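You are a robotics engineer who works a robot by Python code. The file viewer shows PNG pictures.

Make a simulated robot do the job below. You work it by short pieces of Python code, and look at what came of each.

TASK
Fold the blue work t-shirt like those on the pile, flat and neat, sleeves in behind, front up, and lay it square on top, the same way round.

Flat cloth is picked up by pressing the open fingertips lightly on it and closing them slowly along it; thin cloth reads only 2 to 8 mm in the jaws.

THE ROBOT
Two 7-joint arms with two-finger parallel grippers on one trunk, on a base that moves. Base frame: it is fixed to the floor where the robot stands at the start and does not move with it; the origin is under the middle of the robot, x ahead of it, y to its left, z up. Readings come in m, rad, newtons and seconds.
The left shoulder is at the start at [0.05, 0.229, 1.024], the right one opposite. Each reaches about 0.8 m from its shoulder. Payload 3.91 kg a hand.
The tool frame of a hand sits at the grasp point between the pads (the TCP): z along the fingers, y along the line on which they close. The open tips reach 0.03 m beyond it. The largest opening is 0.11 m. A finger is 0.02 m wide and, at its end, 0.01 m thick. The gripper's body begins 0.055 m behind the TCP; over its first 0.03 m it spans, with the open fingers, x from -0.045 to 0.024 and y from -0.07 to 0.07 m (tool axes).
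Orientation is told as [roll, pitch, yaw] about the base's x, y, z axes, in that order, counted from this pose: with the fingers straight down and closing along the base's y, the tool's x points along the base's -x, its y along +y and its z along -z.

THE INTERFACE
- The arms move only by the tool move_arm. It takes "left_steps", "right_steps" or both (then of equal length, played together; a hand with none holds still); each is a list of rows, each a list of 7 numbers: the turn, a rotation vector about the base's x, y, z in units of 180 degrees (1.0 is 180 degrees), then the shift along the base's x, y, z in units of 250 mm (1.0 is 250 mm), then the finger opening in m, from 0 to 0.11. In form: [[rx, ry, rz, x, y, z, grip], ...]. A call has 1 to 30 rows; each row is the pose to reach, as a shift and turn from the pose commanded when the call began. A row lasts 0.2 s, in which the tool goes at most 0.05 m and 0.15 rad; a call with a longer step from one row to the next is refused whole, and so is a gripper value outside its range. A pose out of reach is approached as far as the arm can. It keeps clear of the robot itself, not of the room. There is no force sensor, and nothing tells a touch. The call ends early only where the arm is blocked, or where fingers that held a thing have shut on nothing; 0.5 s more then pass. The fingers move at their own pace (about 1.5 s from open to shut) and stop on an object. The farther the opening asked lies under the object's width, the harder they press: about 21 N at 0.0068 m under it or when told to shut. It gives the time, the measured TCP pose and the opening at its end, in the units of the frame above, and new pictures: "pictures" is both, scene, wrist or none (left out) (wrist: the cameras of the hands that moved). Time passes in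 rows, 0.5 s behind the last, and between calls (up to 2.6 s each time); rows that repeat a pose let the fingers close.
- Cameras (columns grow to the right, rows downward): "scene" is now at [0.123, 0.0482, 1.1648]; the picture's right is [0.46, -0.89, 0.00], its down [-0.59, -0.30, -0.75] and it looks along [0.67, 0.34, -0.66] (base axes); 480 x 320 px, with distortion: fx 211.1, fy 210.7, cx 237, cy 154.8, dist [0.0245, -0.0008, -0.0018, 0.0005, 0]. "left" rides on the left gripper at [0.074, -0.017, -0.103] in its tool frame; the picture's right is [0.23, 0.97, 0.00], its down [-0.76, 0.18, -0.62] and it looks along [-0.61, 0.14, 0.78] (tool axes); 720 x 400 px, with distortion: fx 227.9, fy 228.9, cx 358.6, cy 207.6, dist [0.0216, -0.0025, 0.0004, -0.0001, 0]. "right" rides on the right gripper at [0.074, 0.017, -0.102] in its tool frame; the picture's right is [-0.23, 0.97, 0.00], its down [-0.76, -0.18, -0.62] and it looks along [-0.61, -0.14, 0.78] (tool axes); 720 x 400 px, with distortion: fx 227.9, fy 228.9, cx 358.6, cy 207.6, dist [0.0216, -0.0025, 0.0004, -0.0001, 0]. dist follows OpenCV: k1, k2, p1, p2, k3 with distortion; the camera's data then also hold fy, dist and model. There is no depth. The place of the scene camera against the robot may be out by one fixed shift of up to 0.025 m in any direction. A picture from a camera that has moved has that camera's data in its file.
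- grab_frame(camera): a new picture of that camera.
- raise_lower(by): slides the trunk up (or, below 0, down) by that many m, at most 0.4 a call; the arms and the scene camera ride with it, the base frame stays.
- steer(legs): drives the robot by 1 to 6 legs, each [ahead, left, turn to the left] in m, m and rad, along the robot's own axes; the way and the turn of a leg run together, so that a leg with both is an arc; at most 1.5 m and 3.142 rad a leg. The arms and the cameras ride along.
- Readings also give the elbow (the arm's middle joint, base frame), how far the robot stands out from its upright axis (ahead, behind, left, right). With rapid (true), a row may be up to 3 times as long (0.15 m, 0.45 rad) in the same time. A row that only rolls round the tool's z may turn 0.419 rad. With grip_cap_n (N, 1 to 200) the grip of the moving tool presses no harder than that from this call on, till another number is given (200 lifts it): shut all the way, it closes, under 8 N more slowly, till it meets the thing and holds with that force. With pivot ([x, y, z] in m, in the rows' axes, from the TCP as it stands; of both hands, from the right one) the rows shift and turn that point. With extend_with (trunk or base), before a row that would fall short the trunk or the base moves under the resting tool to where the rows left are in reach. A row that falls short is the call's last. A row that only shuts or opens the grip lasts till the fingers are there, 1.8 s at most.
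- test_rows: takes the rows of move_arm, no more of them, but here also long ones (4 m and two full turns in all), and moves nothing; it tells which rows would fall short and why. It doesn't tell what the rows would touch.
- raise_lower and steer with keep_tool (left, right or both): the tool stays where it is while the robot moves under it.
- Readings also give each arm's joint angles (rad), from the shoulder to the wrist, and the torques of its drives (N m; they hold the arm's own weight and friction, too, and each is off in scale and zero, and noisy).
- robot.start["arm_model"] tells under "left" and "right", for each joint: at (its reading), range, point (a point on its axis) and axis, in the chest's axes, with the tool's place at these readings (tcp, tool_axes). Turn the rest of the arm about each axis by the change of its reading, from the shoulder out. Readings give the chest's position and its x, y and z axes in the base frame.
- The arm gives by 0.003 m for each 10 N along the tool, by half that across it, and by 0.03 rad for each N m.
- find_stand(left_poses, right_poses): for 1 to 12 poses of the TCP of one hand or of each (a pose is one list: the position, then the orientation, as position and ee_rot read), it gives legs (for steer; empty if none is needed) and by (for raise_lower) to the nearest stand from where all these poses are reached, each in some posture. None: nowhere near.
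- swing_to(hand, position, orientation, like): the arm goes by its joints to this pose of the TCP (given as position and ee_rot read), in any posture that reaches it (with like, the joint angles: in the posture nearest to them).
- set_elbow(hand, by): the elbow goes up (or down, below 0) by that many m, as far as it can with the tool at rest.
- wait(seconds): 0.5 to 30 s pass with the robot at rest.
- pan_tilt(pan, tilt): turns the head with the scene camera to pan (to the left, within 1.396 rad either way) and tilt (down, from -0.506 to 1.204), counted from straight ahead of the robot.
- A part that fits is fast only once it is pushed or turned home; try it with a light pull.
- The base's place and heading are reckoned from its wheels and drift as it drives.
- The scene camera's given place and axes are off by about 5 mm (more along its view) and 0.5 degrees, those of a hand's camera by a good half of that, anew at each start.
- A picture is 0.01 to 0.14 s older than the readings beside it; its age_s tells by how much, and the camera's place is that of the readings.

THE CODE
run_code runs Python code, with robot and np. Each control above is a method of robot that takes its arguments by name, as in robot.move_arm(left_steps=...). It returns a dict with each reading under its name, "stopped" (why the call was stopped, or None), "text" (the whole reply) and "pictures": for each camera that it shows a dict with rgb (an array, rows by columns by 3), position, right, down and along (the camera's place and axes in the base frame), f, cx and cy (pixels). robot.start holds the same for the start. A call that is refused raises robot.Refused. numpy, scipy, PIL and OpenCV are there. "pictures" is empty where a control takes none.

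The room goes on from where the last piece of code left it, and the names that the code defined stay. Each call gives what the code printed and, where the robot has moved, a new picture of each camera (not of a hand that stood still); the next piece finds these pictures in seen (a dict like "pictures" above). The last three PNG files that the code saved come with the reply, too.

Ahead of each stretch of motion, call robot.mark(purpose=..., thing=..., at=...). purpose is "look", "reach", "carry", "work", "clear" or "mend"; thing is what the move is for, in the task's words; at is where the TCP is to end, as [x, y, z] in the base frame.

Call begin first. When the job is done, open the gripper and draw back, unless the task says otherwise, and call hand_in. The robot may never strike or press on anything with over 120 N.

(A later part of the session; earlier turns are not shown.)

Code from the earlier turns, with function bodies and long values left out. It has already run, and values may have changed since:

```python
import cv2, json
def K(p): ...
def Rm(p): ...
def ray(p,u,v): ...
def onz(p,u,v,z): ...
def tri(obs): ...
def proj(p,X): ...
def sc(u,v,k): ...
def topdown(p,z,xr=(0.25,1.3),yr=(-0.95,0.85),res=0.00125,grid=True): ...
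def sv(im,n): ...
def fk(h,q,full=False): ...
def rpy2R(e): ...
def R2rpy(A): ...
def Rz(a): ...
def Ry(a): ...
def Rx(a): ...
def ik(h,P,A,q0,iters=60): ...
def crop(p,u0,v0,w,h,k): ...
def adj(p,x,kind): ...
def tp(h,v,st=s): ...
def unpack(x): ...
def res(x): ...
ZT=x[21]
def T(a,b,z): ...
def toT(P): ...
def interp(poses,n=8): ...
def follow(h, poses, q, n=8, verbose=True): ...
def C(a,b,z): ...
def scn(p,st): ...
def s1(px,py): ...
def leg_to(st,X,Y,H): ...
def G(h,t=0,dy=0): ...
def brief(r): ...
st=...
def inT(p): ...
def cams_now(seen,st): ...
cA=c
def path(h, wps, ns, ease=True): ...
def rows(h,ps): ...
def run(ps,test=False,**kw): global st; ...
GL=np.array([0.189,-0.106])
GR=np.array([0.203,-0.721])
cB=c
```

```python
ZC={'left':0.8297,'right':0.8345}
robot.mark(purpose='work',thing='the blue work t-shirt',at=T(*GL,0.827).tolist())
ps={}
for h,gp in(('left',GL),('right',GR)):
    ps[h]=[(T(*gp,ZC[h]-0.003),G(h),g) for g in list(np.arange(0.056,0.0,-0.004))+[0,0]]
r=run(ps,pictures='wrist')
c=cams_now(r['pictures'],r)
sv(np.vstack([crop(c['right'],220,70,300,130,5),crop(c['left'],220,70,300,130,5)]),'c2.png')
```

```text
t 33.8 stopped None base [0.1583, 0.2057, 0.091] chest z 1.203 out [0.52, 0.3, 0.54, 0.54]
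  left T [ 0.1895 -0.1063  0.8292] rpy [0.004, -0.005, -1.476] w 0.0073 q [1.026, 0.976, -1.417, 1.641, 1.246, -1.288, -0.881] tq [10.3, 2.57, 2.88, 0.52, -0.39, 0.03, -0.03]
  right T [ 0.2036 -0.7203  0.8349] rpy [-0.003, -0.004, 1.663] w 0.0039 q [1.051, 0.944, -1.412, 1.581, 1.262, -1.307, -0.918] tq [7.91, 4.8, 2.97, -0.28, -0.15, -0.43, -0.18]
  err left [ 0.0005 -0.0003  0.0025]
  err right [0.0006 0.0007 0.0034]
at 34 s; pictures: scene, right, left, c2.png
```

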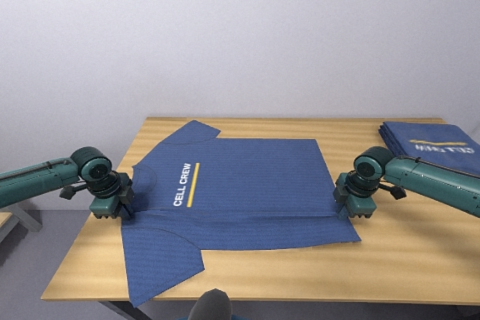

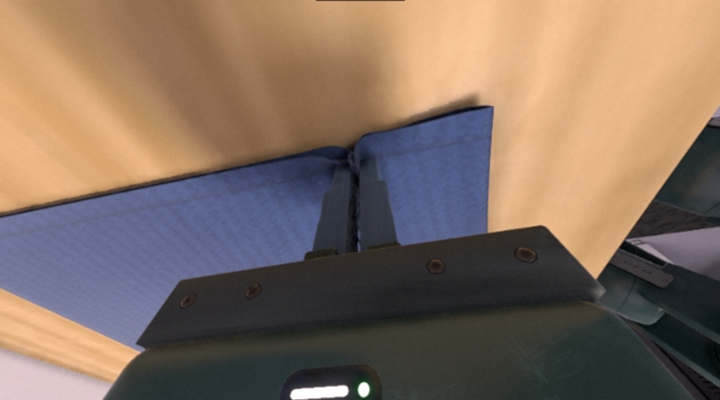

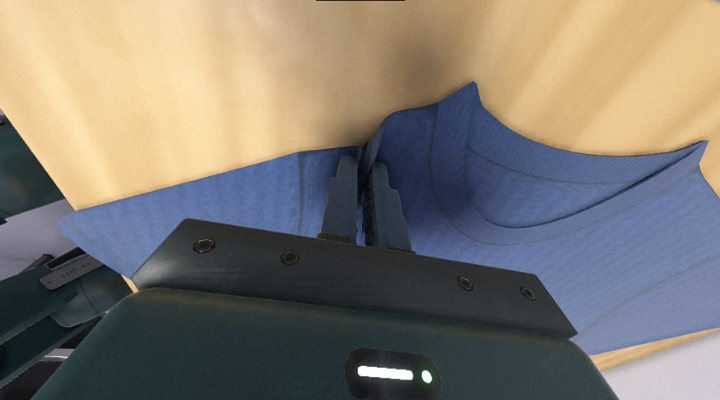

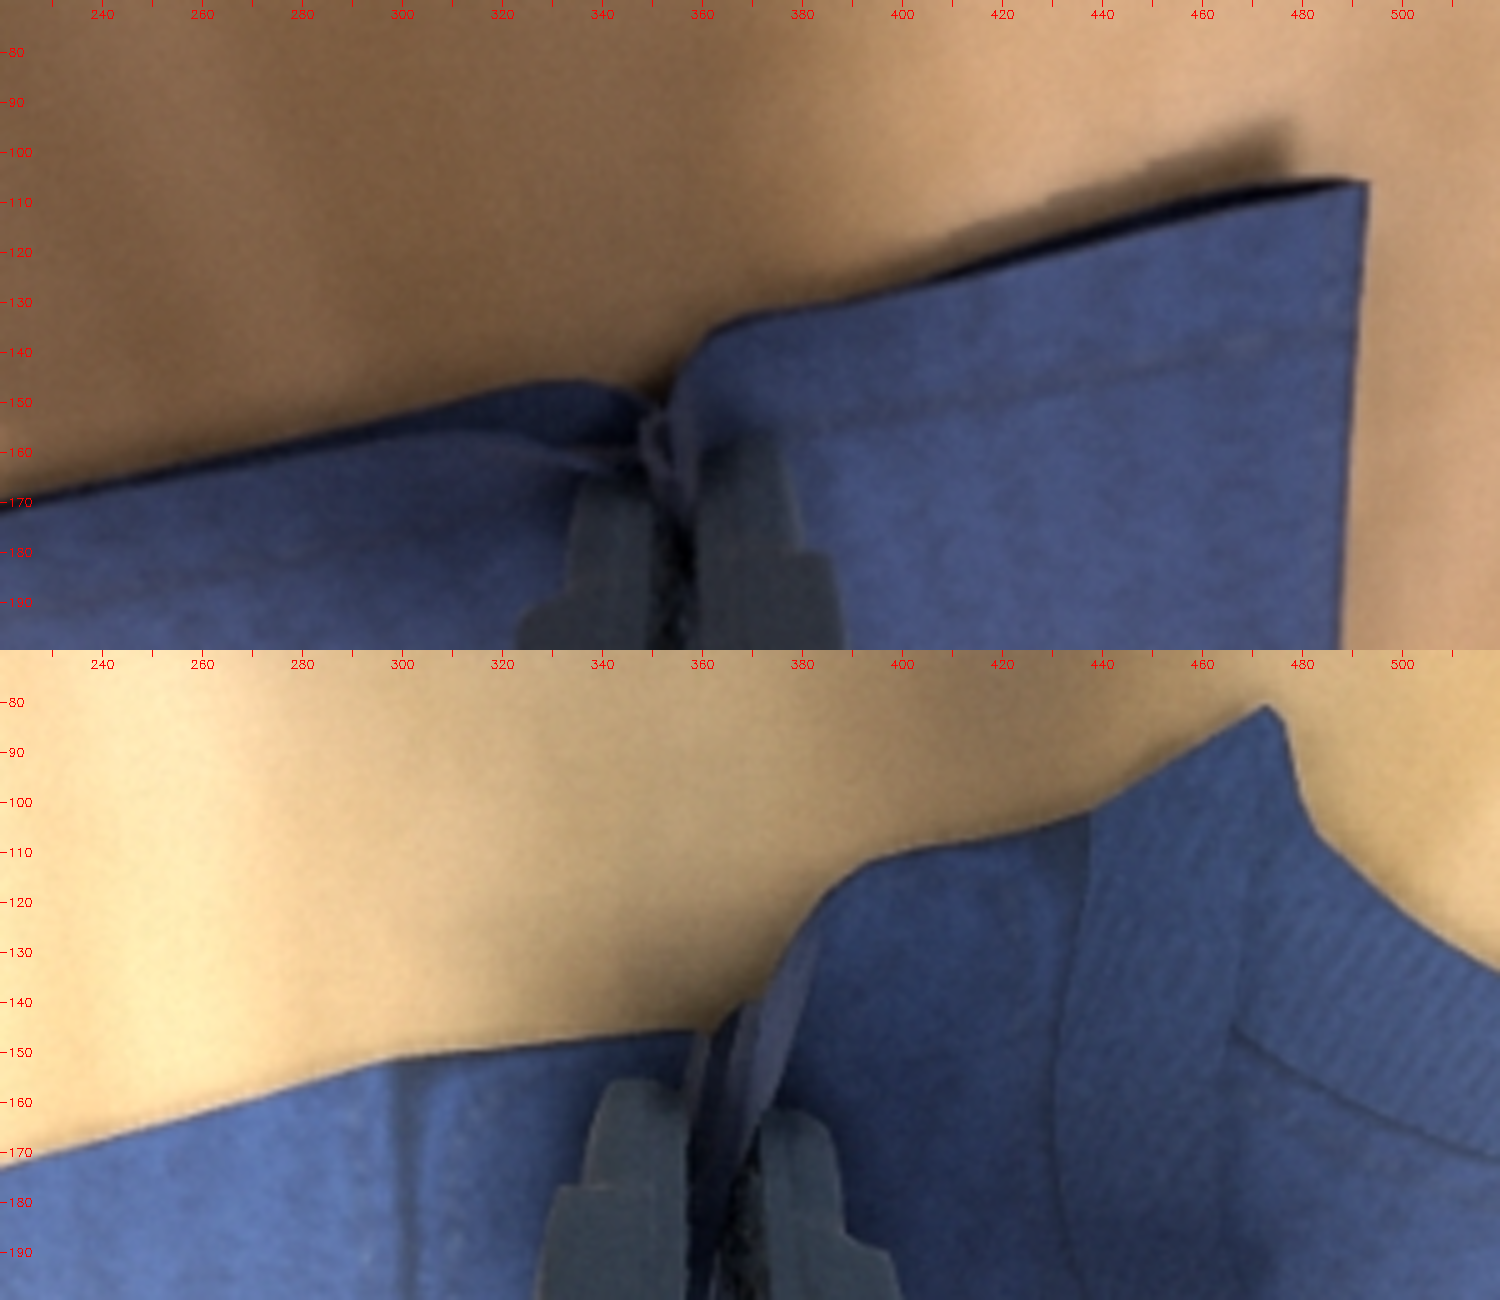

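```python
GA={'left':GL,'right':GR}
def both(da,z,t,n,g=0,sp=0.0,**kw):
    # both hands on the fold line: a = own pinch line + (da-0.2)
    return {h:path(h,[(T(GA[h][0]+da-0.2,GA[h][1]+(sp if h=='left' else -sp),z+ZC[h]-0.832),G(h,t),g)],[n],**kw) for h in GA}
def big(p,k=3): return cv2.resize(p['rgb'],None,fx=k,fy=k,interpolation=cv2.INTER_CUBIC)
robot.mark(purpose='work',thing='the blue work t-shirt',at=T(0.19,-0.106,1.0).tolist())
r=run(both(0.2,1.0,0.1,10),pictures='both')
c=cams_now(r['pictures'],r); sv(big(c['scene']),'s1.png')
```

```text
t 36.3 stopped None base [0.1583, 0.2057, 0.091] chest z 1.2034 out [0.51, 0.3, 0.57, 0.56]
  left T [ 0.1893 -0.1059  0.9981] rpy [0.094, 0.0, -1.478] w 0.0071 q [1.293, 1.115, -1.281, 1.899, 1.403, -1.578, -0.808] tq [12.79, 1.14, 4.47, 0.29, -0.14, -0.07, -0.06]
  right T [ 0.203  -0.7204  1.0026] rpy [-0.094, 0.0, 1.668] w 0.0039 q [1.314, 1.077, -1.285, 1.833, 1.407, -1.588, -0.848] tq [9.32, 3.92, 5.69, -0.69, -0.05, -0.11, -0.24]
  err left [0.0003 0.0001 0.0004]
  err right [-0.      0.0006  0.0001]
at 36 s; pictures: scene, right, left, s1.png
```

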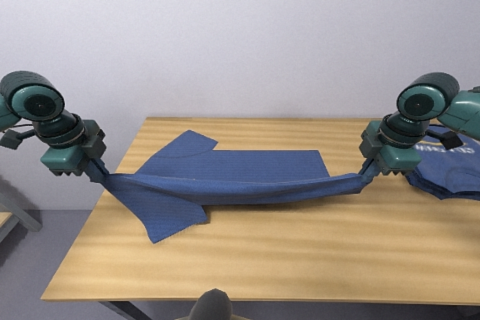

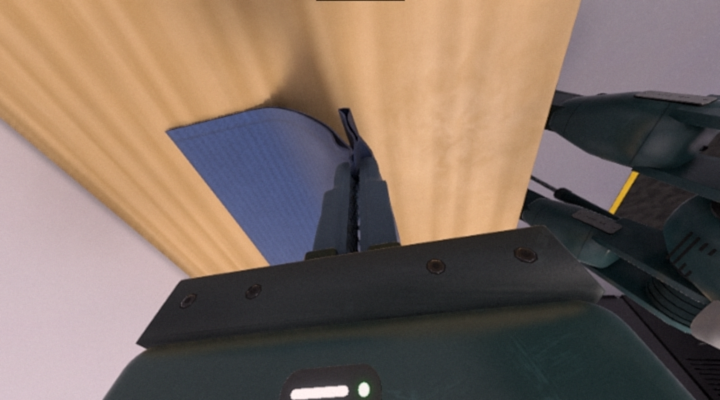

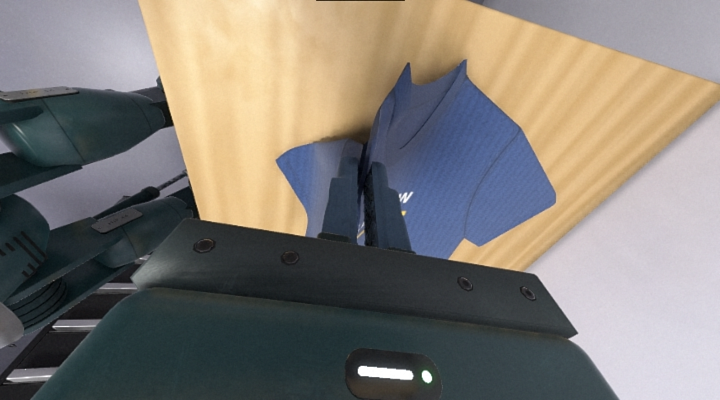

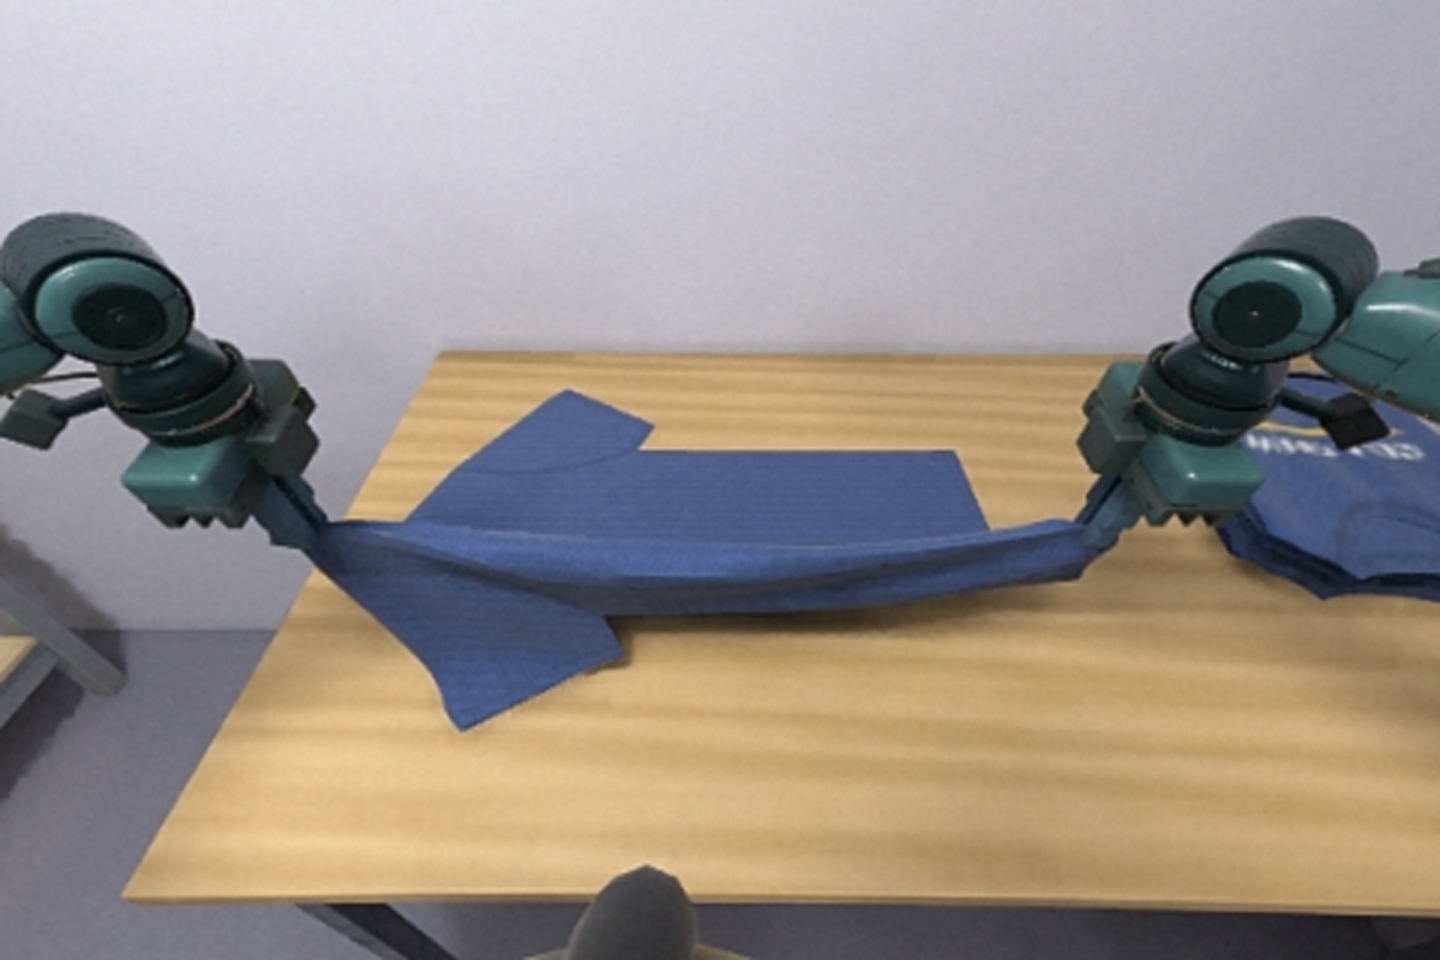

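```python
robot.mark(purpose='work',thing='the blue work t-shirt',at=T(0.12,-0.102,1.385).tolist())
ps=both(0.13,1.385,0.6,20,sp=0.004); run(ps,test=True)
r=run(ps,pictures='both')
c=cams_now(r['pictures'],r); sv(big(c['scene']),'s1.png')
```

```text
every row is in reach
t 41.0 stopped None base [0.1583, 0.2057, 0.091] chest z 1.2037 out [0.42, 0.3, 0.56, 0.55]
  left T [ 0.119  -0.1022  1.3827] rpy [0.597, -0.002, -1.477] w 0.0067 q [2.389, 1.073, -1.353, 1.803, 1.78, -1.944, -0.784] tq [8.97, -3.93, 2.94, -2.14, -0.8, 0.27, -0.07]
  right T [ 0.1332 -0.7242  1.3874] rpy [-0.599, 0.0, 1.663] w 0.0038 q [2.412, 1.047, -1.41, 1.747, 1.766, -1.911, -0.831] tq [6.56, -4.07, 3.3, -3.13, -0.5, 0.15, -0.1]
  err left [ 0.     -0.0002 -0.    ]
  err right [ 0.0002  0.0008 -0.0001]
at 41 s; pictures: scene, right, left, s1.png
```

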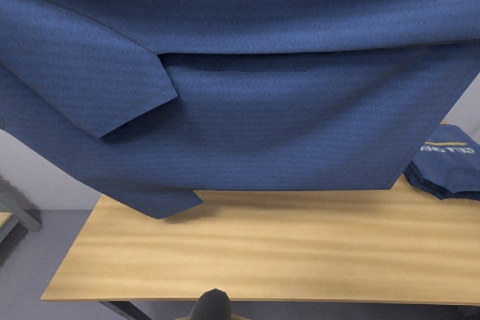

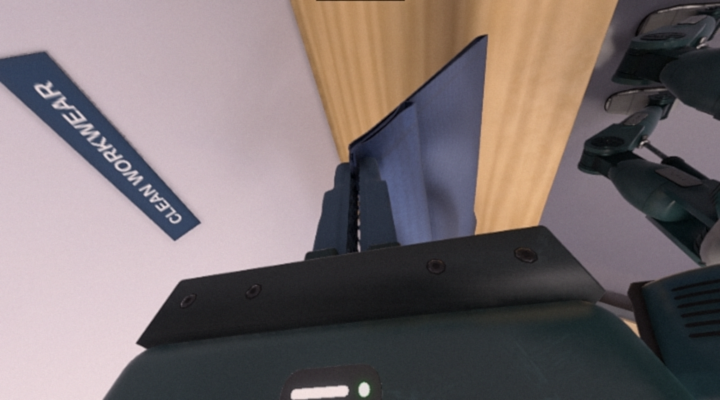

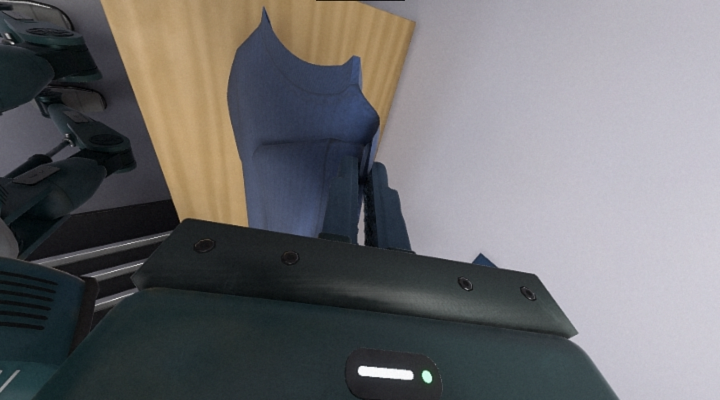

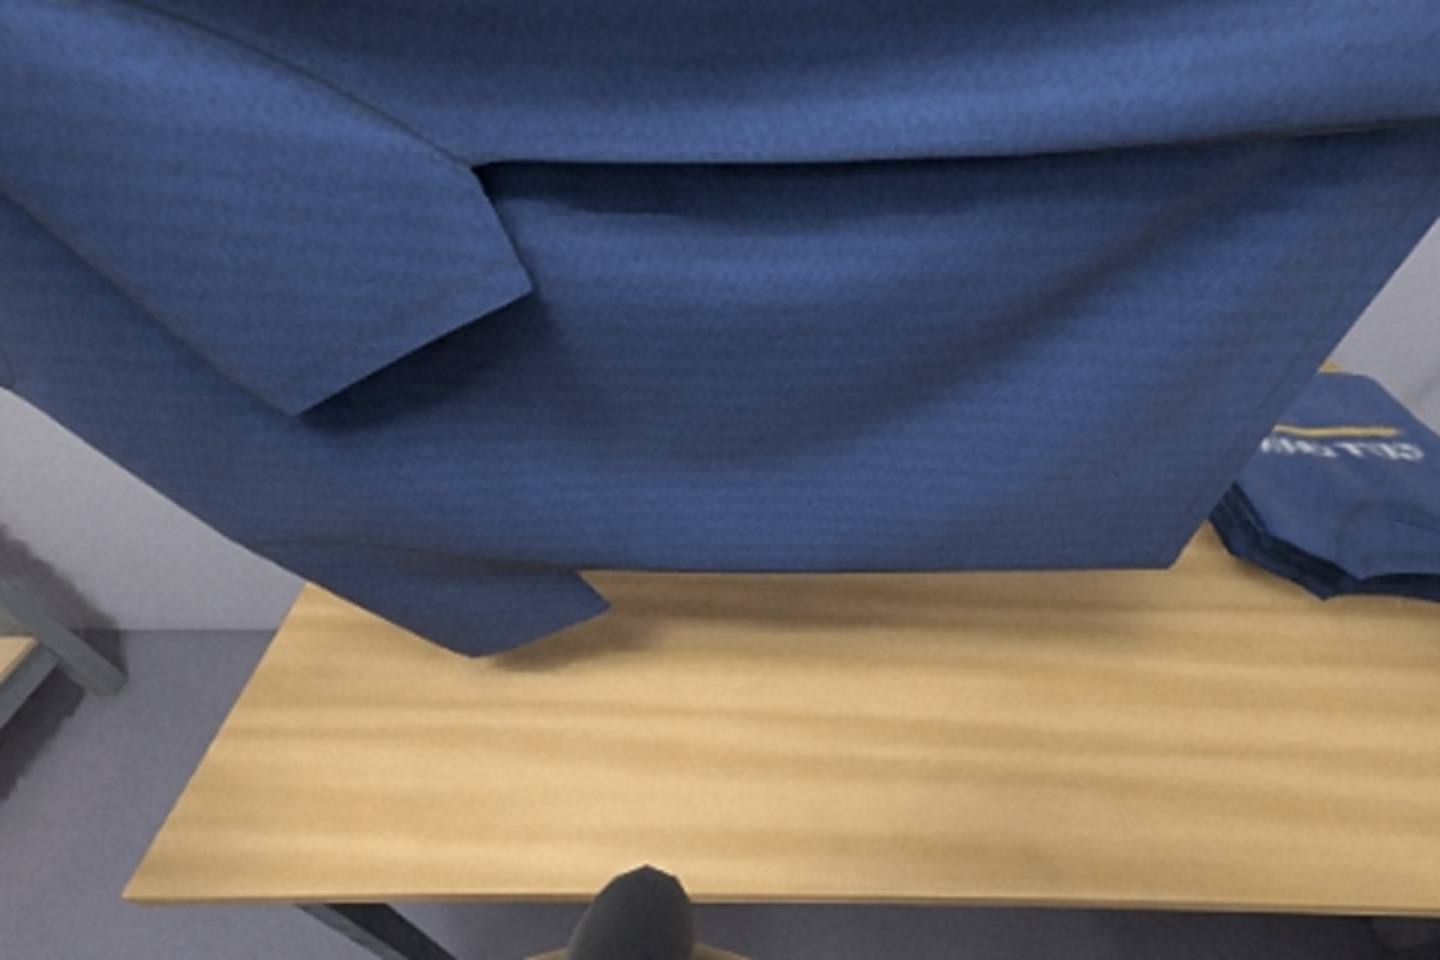

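```python
print('hem low corner',tri([(c['scene'],*sc(1170,568,3)),(c['right'],487,35)]))
def ona(p,u,v,a):
    o,d=ray(p,u,v); return o+d*(a-o[0])/d[0]
print('tip',ona(c['scene'],*sc(475,657,3),0.14),'armpit',ona(c['scene'],*sc(582,571,3),0.14))
robot.mark(purpose='work',thing='the blue work t-shirt',at=T(0.41,-0.102,1.10).tolist())
ps=both(0.42,1.105,0.7,18,sp=0.004); run(ps,test=True)
r=run(ps,pictures='both')
c=cams_now(r['pictures'],r); sv(big(c['scene']),'s1.png')
sv(topdown(c['scene'],ZT+.003,xr=(-0.1,0.8),yr=(-1.0,0.1),res=0.001),'t0.png')
```

```text
hem low corner (array([ 0.1526, -0.7425,  0.9966]), [0.0001, 0.0001])
tip [ 0.14   -0.2332  0.8901] armpit [ 0.14   -0.3341  1.0033]
every row is in reach
t 45.3 stopped None base [0.1583, 0.2057, 0.091] chest z 1.2036 out [0.71, 0.3, 0.5, 0.49]
  left T [ 0.4098 -0.1015  1.1028] rpy [0.7, -0.004, -1.48] w 0.0067 q [1.693, 0.819, -1.625, 1.332, 1.269, -1.025, -0.96] tq [17.1, -0.26, 4.7, -0.23, -0.76, 0.6, 0.0]
  right T [ 0.4239 -0.7246  1.1068] rpy [-0.696, -0.001, 1.663] w 0.0038 q [1.719, 0.763, -1.663, 1.232, 1.321, -1.002, -1.011] tq [14.25, 0.34, 5.61, -1.88, -0.32, 0.46, -0.2]
  err left [0.0008 0.0005 0.0001]
  err right [ 0.0009  0.0004 -0.0007]
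at 45 s; pictures: scene, right, left, s1.png, t0.png
```

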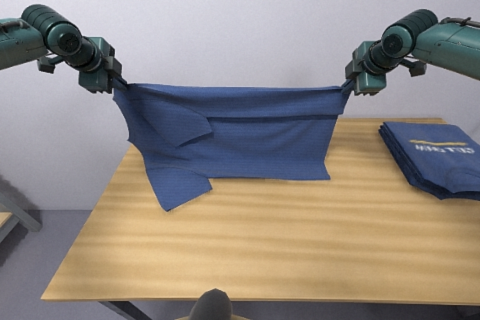

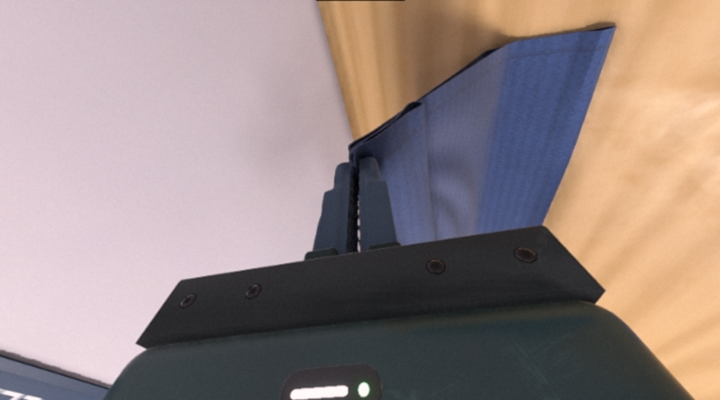

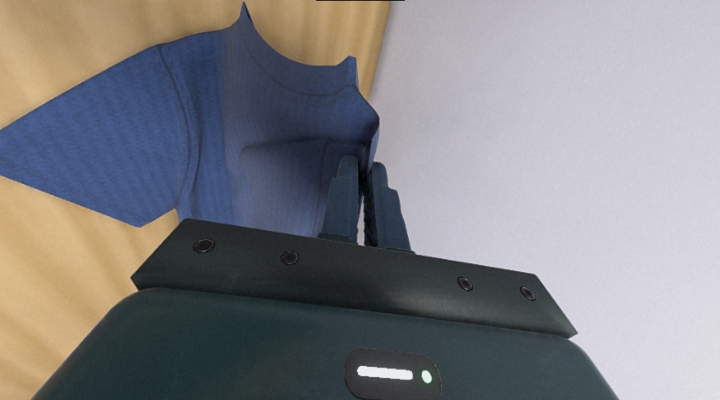

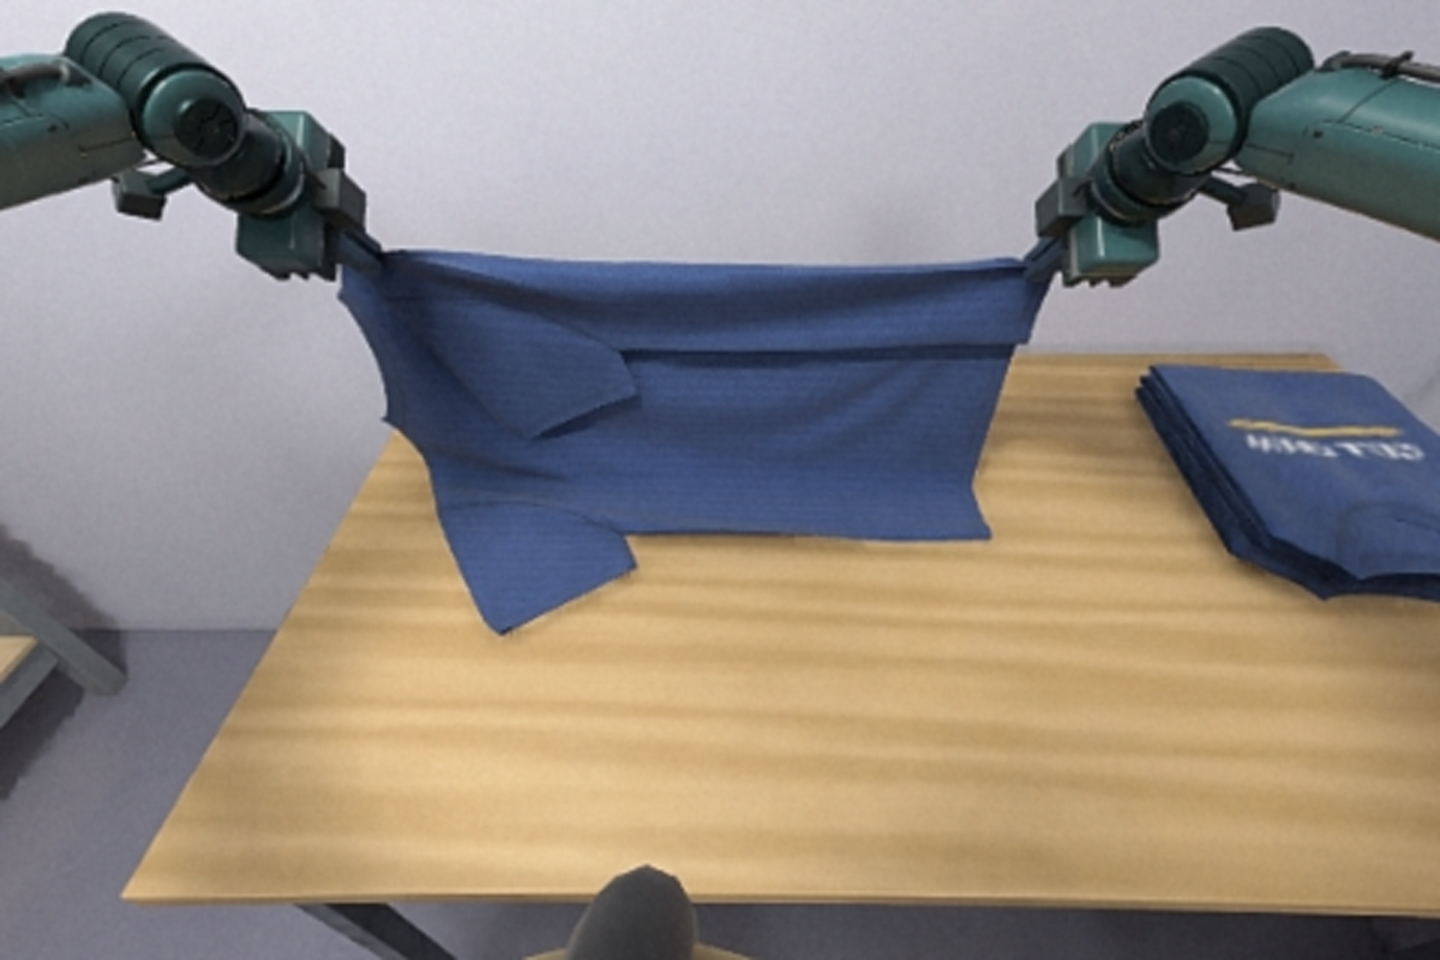

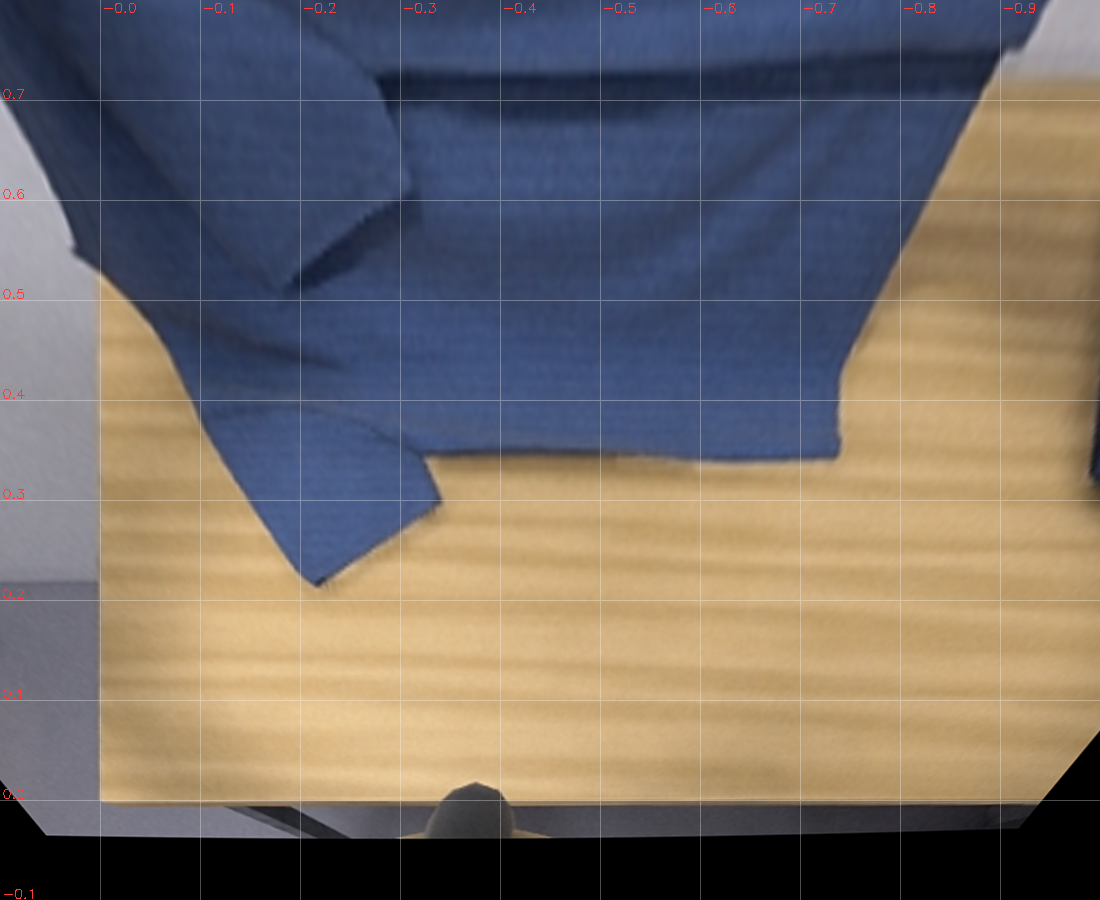

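```python
def wp(h,da,z,t,g=0,sp=0.004): return (T(GA[h][0]+da-0.2,GA[h][1]+(sp if h=='left' else -sp),z+ZC[h]-0.832),G(h,t),g)
robot.mark(purpose='work',thing='the blue work t-shirt',at=T(0.29,-0.102,0.95).tolist())
ps={h:path(h,[wp(h,0.437,1.083,0.7),wp(h,0.305,0.955,0.78)],[3,12]) for h in GA}
r=run(ps,pictures='both')
c=cams_now(r['pictures'],r); sv(big(c['scene']),'s1.png')
```

```text
t 49.0 stopped None base [0.1583, 0.2057, 0.091] chest z 1.2044 out [0.6, 0.3, 0.56, 0.56]
  left T [ 0.2939 -0.1023  0.9524] rpy [0.777, 0.003, -1.478] w 0.0066 q [1.405, 1.115, -1.744, 1.866, 0.663, -0.829, -0.403] tq [13.42, 0.99, 4.58, 0.33, -0.62, 0.14, -0.08]
  right T [ 0.308  -0.7247  0.9571] rpy [-0.773, -0.004, 1.668] w 0.0036 q [1.443, 1.082, -1.766, 1.803, 0.723, -0.798, -0.447] tq [10.82, 3.18, 5.54, -1.15, -0.37, 0.1, -0.18]
  err left [-0.0001 -0.0003 -0.0003]
  err right [ 0.      0.0003 -0.0004]
at 49 s; pictures: scene, right, left, s1.png
```

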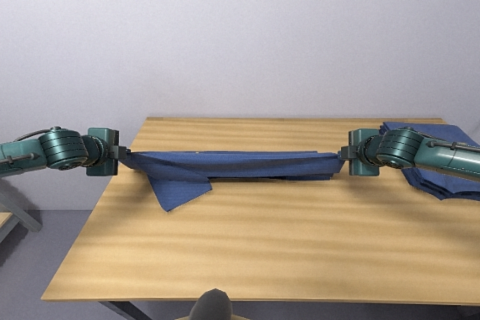

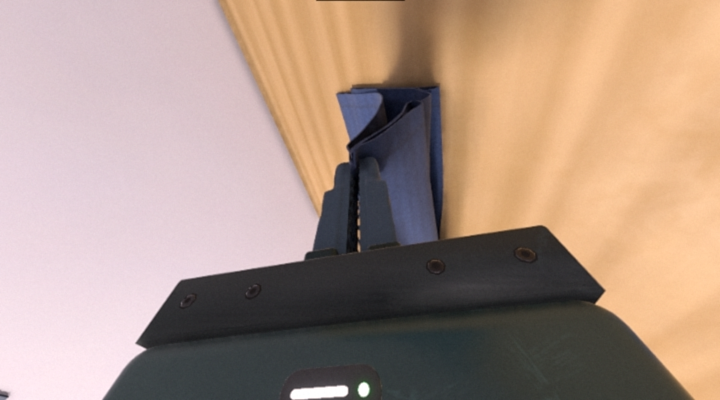

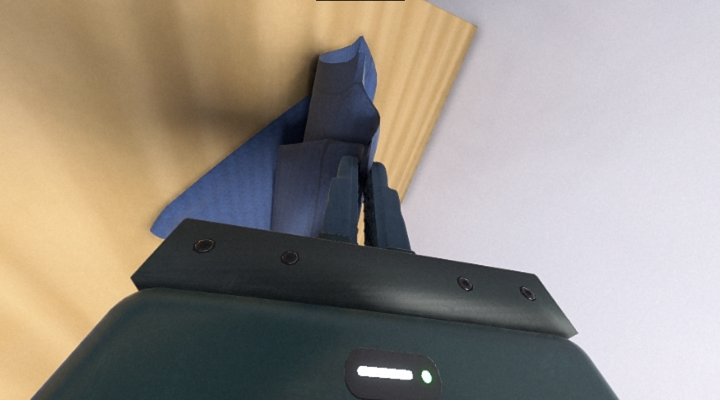

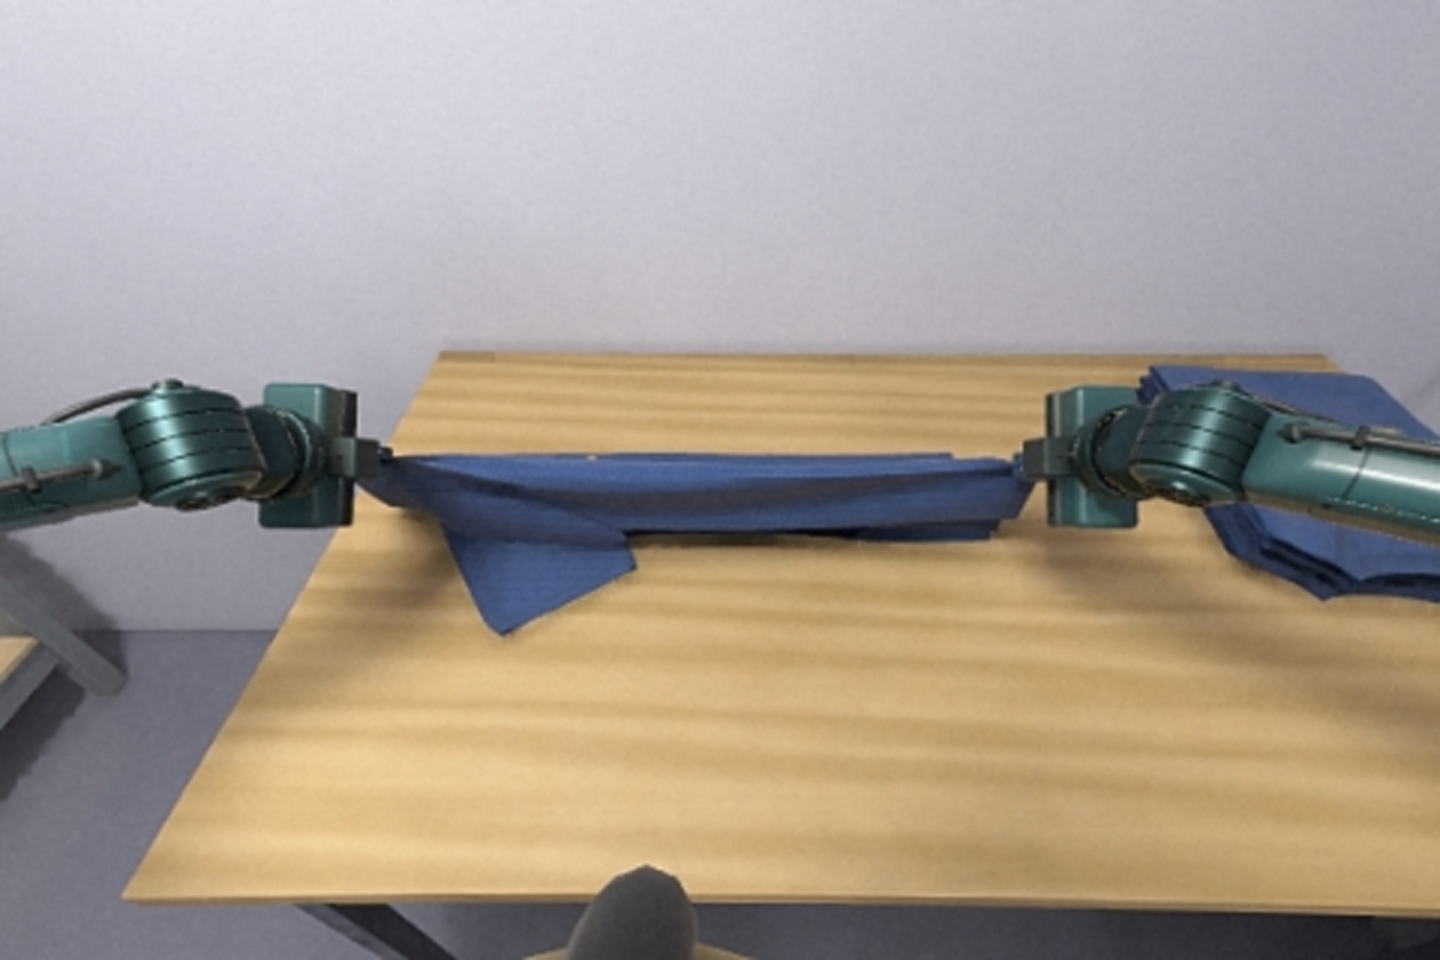

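```python
sv(np.vstack([crop(c['right'],300,65,180,110,7),crop(c['left'],240,25,180,110,7)]),'c2.png')
sv(np.hstack([topdown(c['left'],ZT+.003,xr=(0.1,0.65),yr=(-0.3,0.05),res=0.0006),topdown(c['right'],ZT+.008,xr=(0.1,0.65),yr=(-0.85,-0.5),res=0.0006)]),'t1.png')
print(tri([(c['scene'],*sc(950,454,3)),(c['right'],336,93)]),tri([(c['scene'],*sc(991,539,3)),(c['right'],439,86)]),tri([(c['scene'],*sc(1023,516,3)),(c['right'],420,100)]))
```

```text
(array([ 0.4962, -0.7348,  0.7995]), [0.0029, 0.0029]) (array([ 0.3454, -0.7393,  0.802 ]), [0.0004, 0.0004]) (array([ 0.326 , -0.7479,  0.8623]), [0.0007, 0.0007])
at 49 s; pictures: c2.png, t1.png
```

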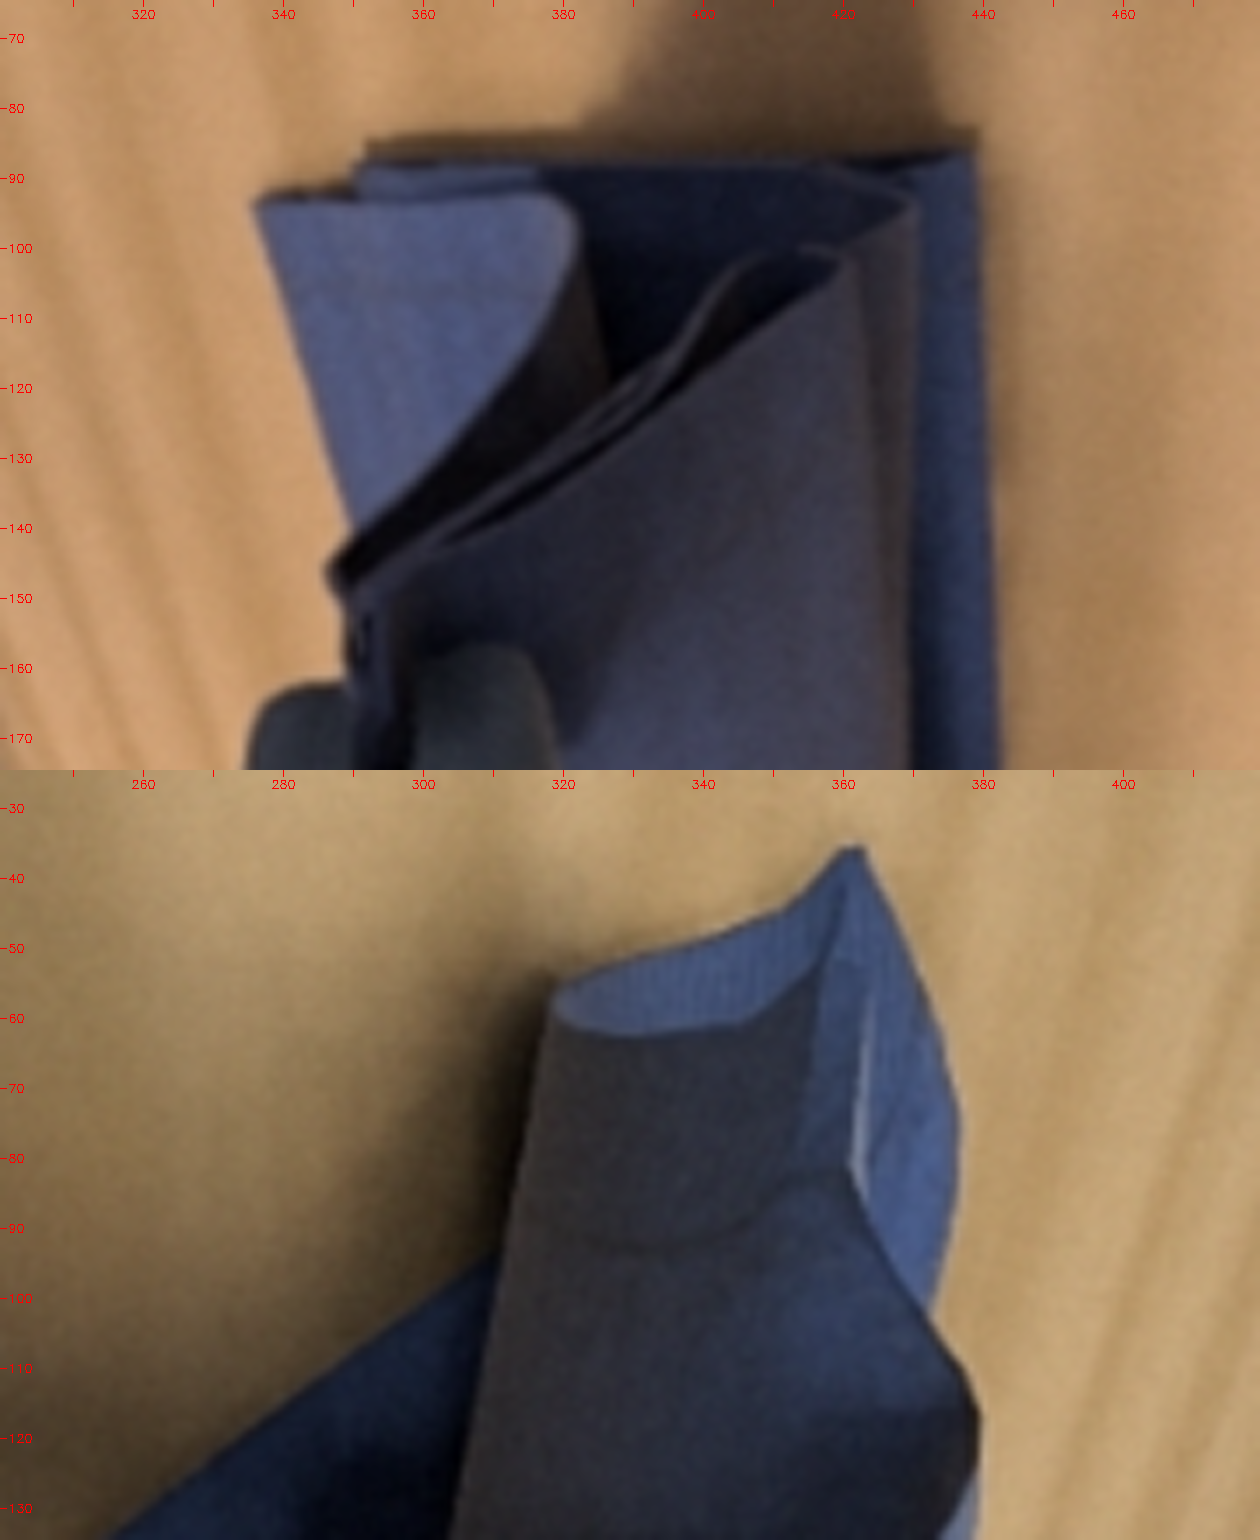

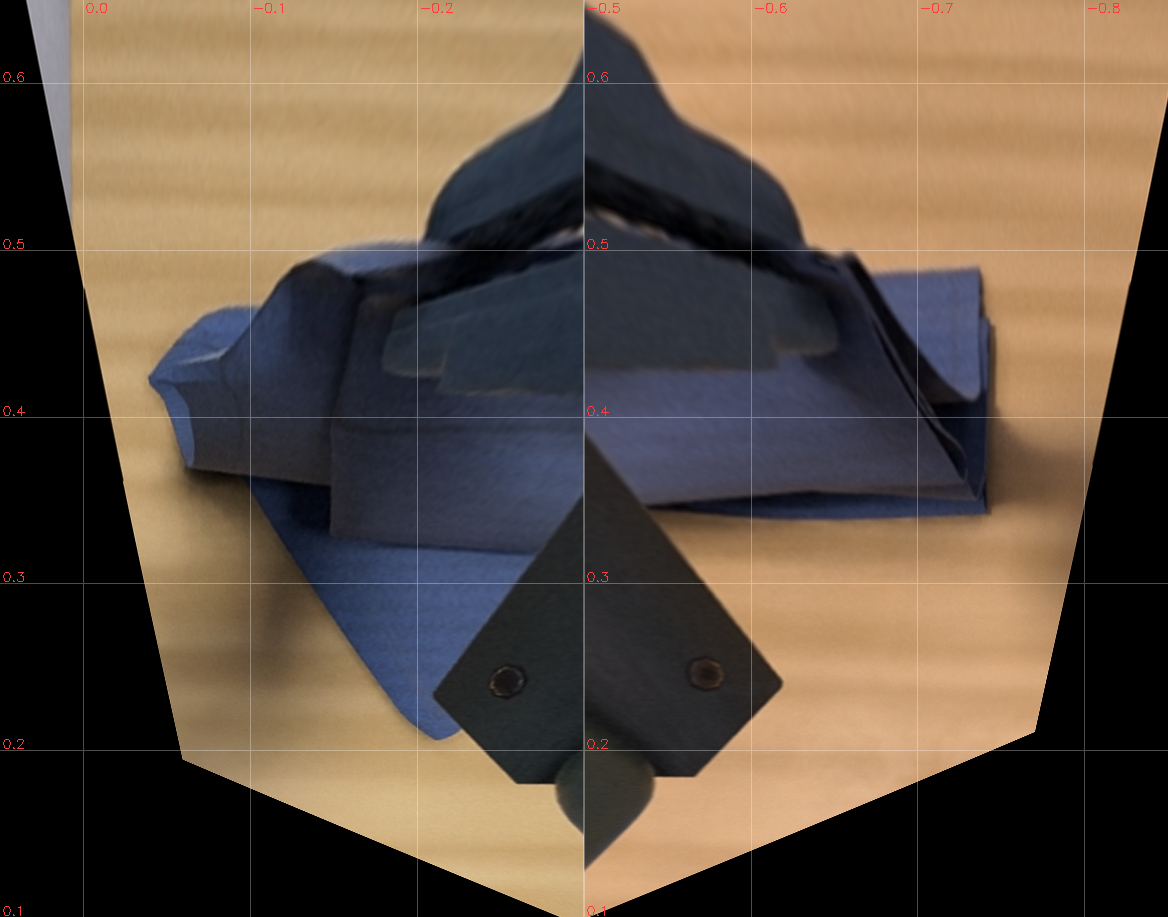

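```python
robot.mark(purpose='work',thing='the blue work t-shirt',at=T(0.17,-0.102,0.837).tolist())
ps={h:path(h,[wp(h,0.215,0.872,0.83),wp(h,0.18,0.84,0.85)],[9,5]) for h in GA}
r=run(ps,pictures='both')
c=cams_now(r['pictures'],r); sv(big(c['scene']),'s1.png')
sv(topdown(c['scene'],ZT+.01,xr=(0.0,0.65),yr=(-0.9,0.1),res=0.0007),'t0.png')
```

```text
t 52.4 stopped None base [0.1583, 0.2057, 0.091] chest z 1.2037 out [0.47, 0.3, 0.58, 0.58]
  left T [ 0.1694 -0.102   0.8376] rpy [0.85, 0.0, -1.482] w 0.0066 q [0.984, 1.241, -1.815, 2.07, -0.131, -0.833, 0.168] tq [8.38, 2.94, 3.16, 1.76, -0.77, -0.18, -0.04]
  right T [ 0.1831 -0.7248  0.842 ] rpy [-0.848, -0.002, 1.667] w 0.0036 q [1.038, 1.223, -1.829, 2.037, -0.075, -0.803, 0.138] tq [6.81, 4.98, 4.09, 1.33, -0.38, -0.49, -0.24]
  err left [ 0.0004  0.     -0.0001]
  err right [ 0.0001  0.0002 -0.0005]
at 52 s; pictures: scene, right, left, s1.png, t0.png
```

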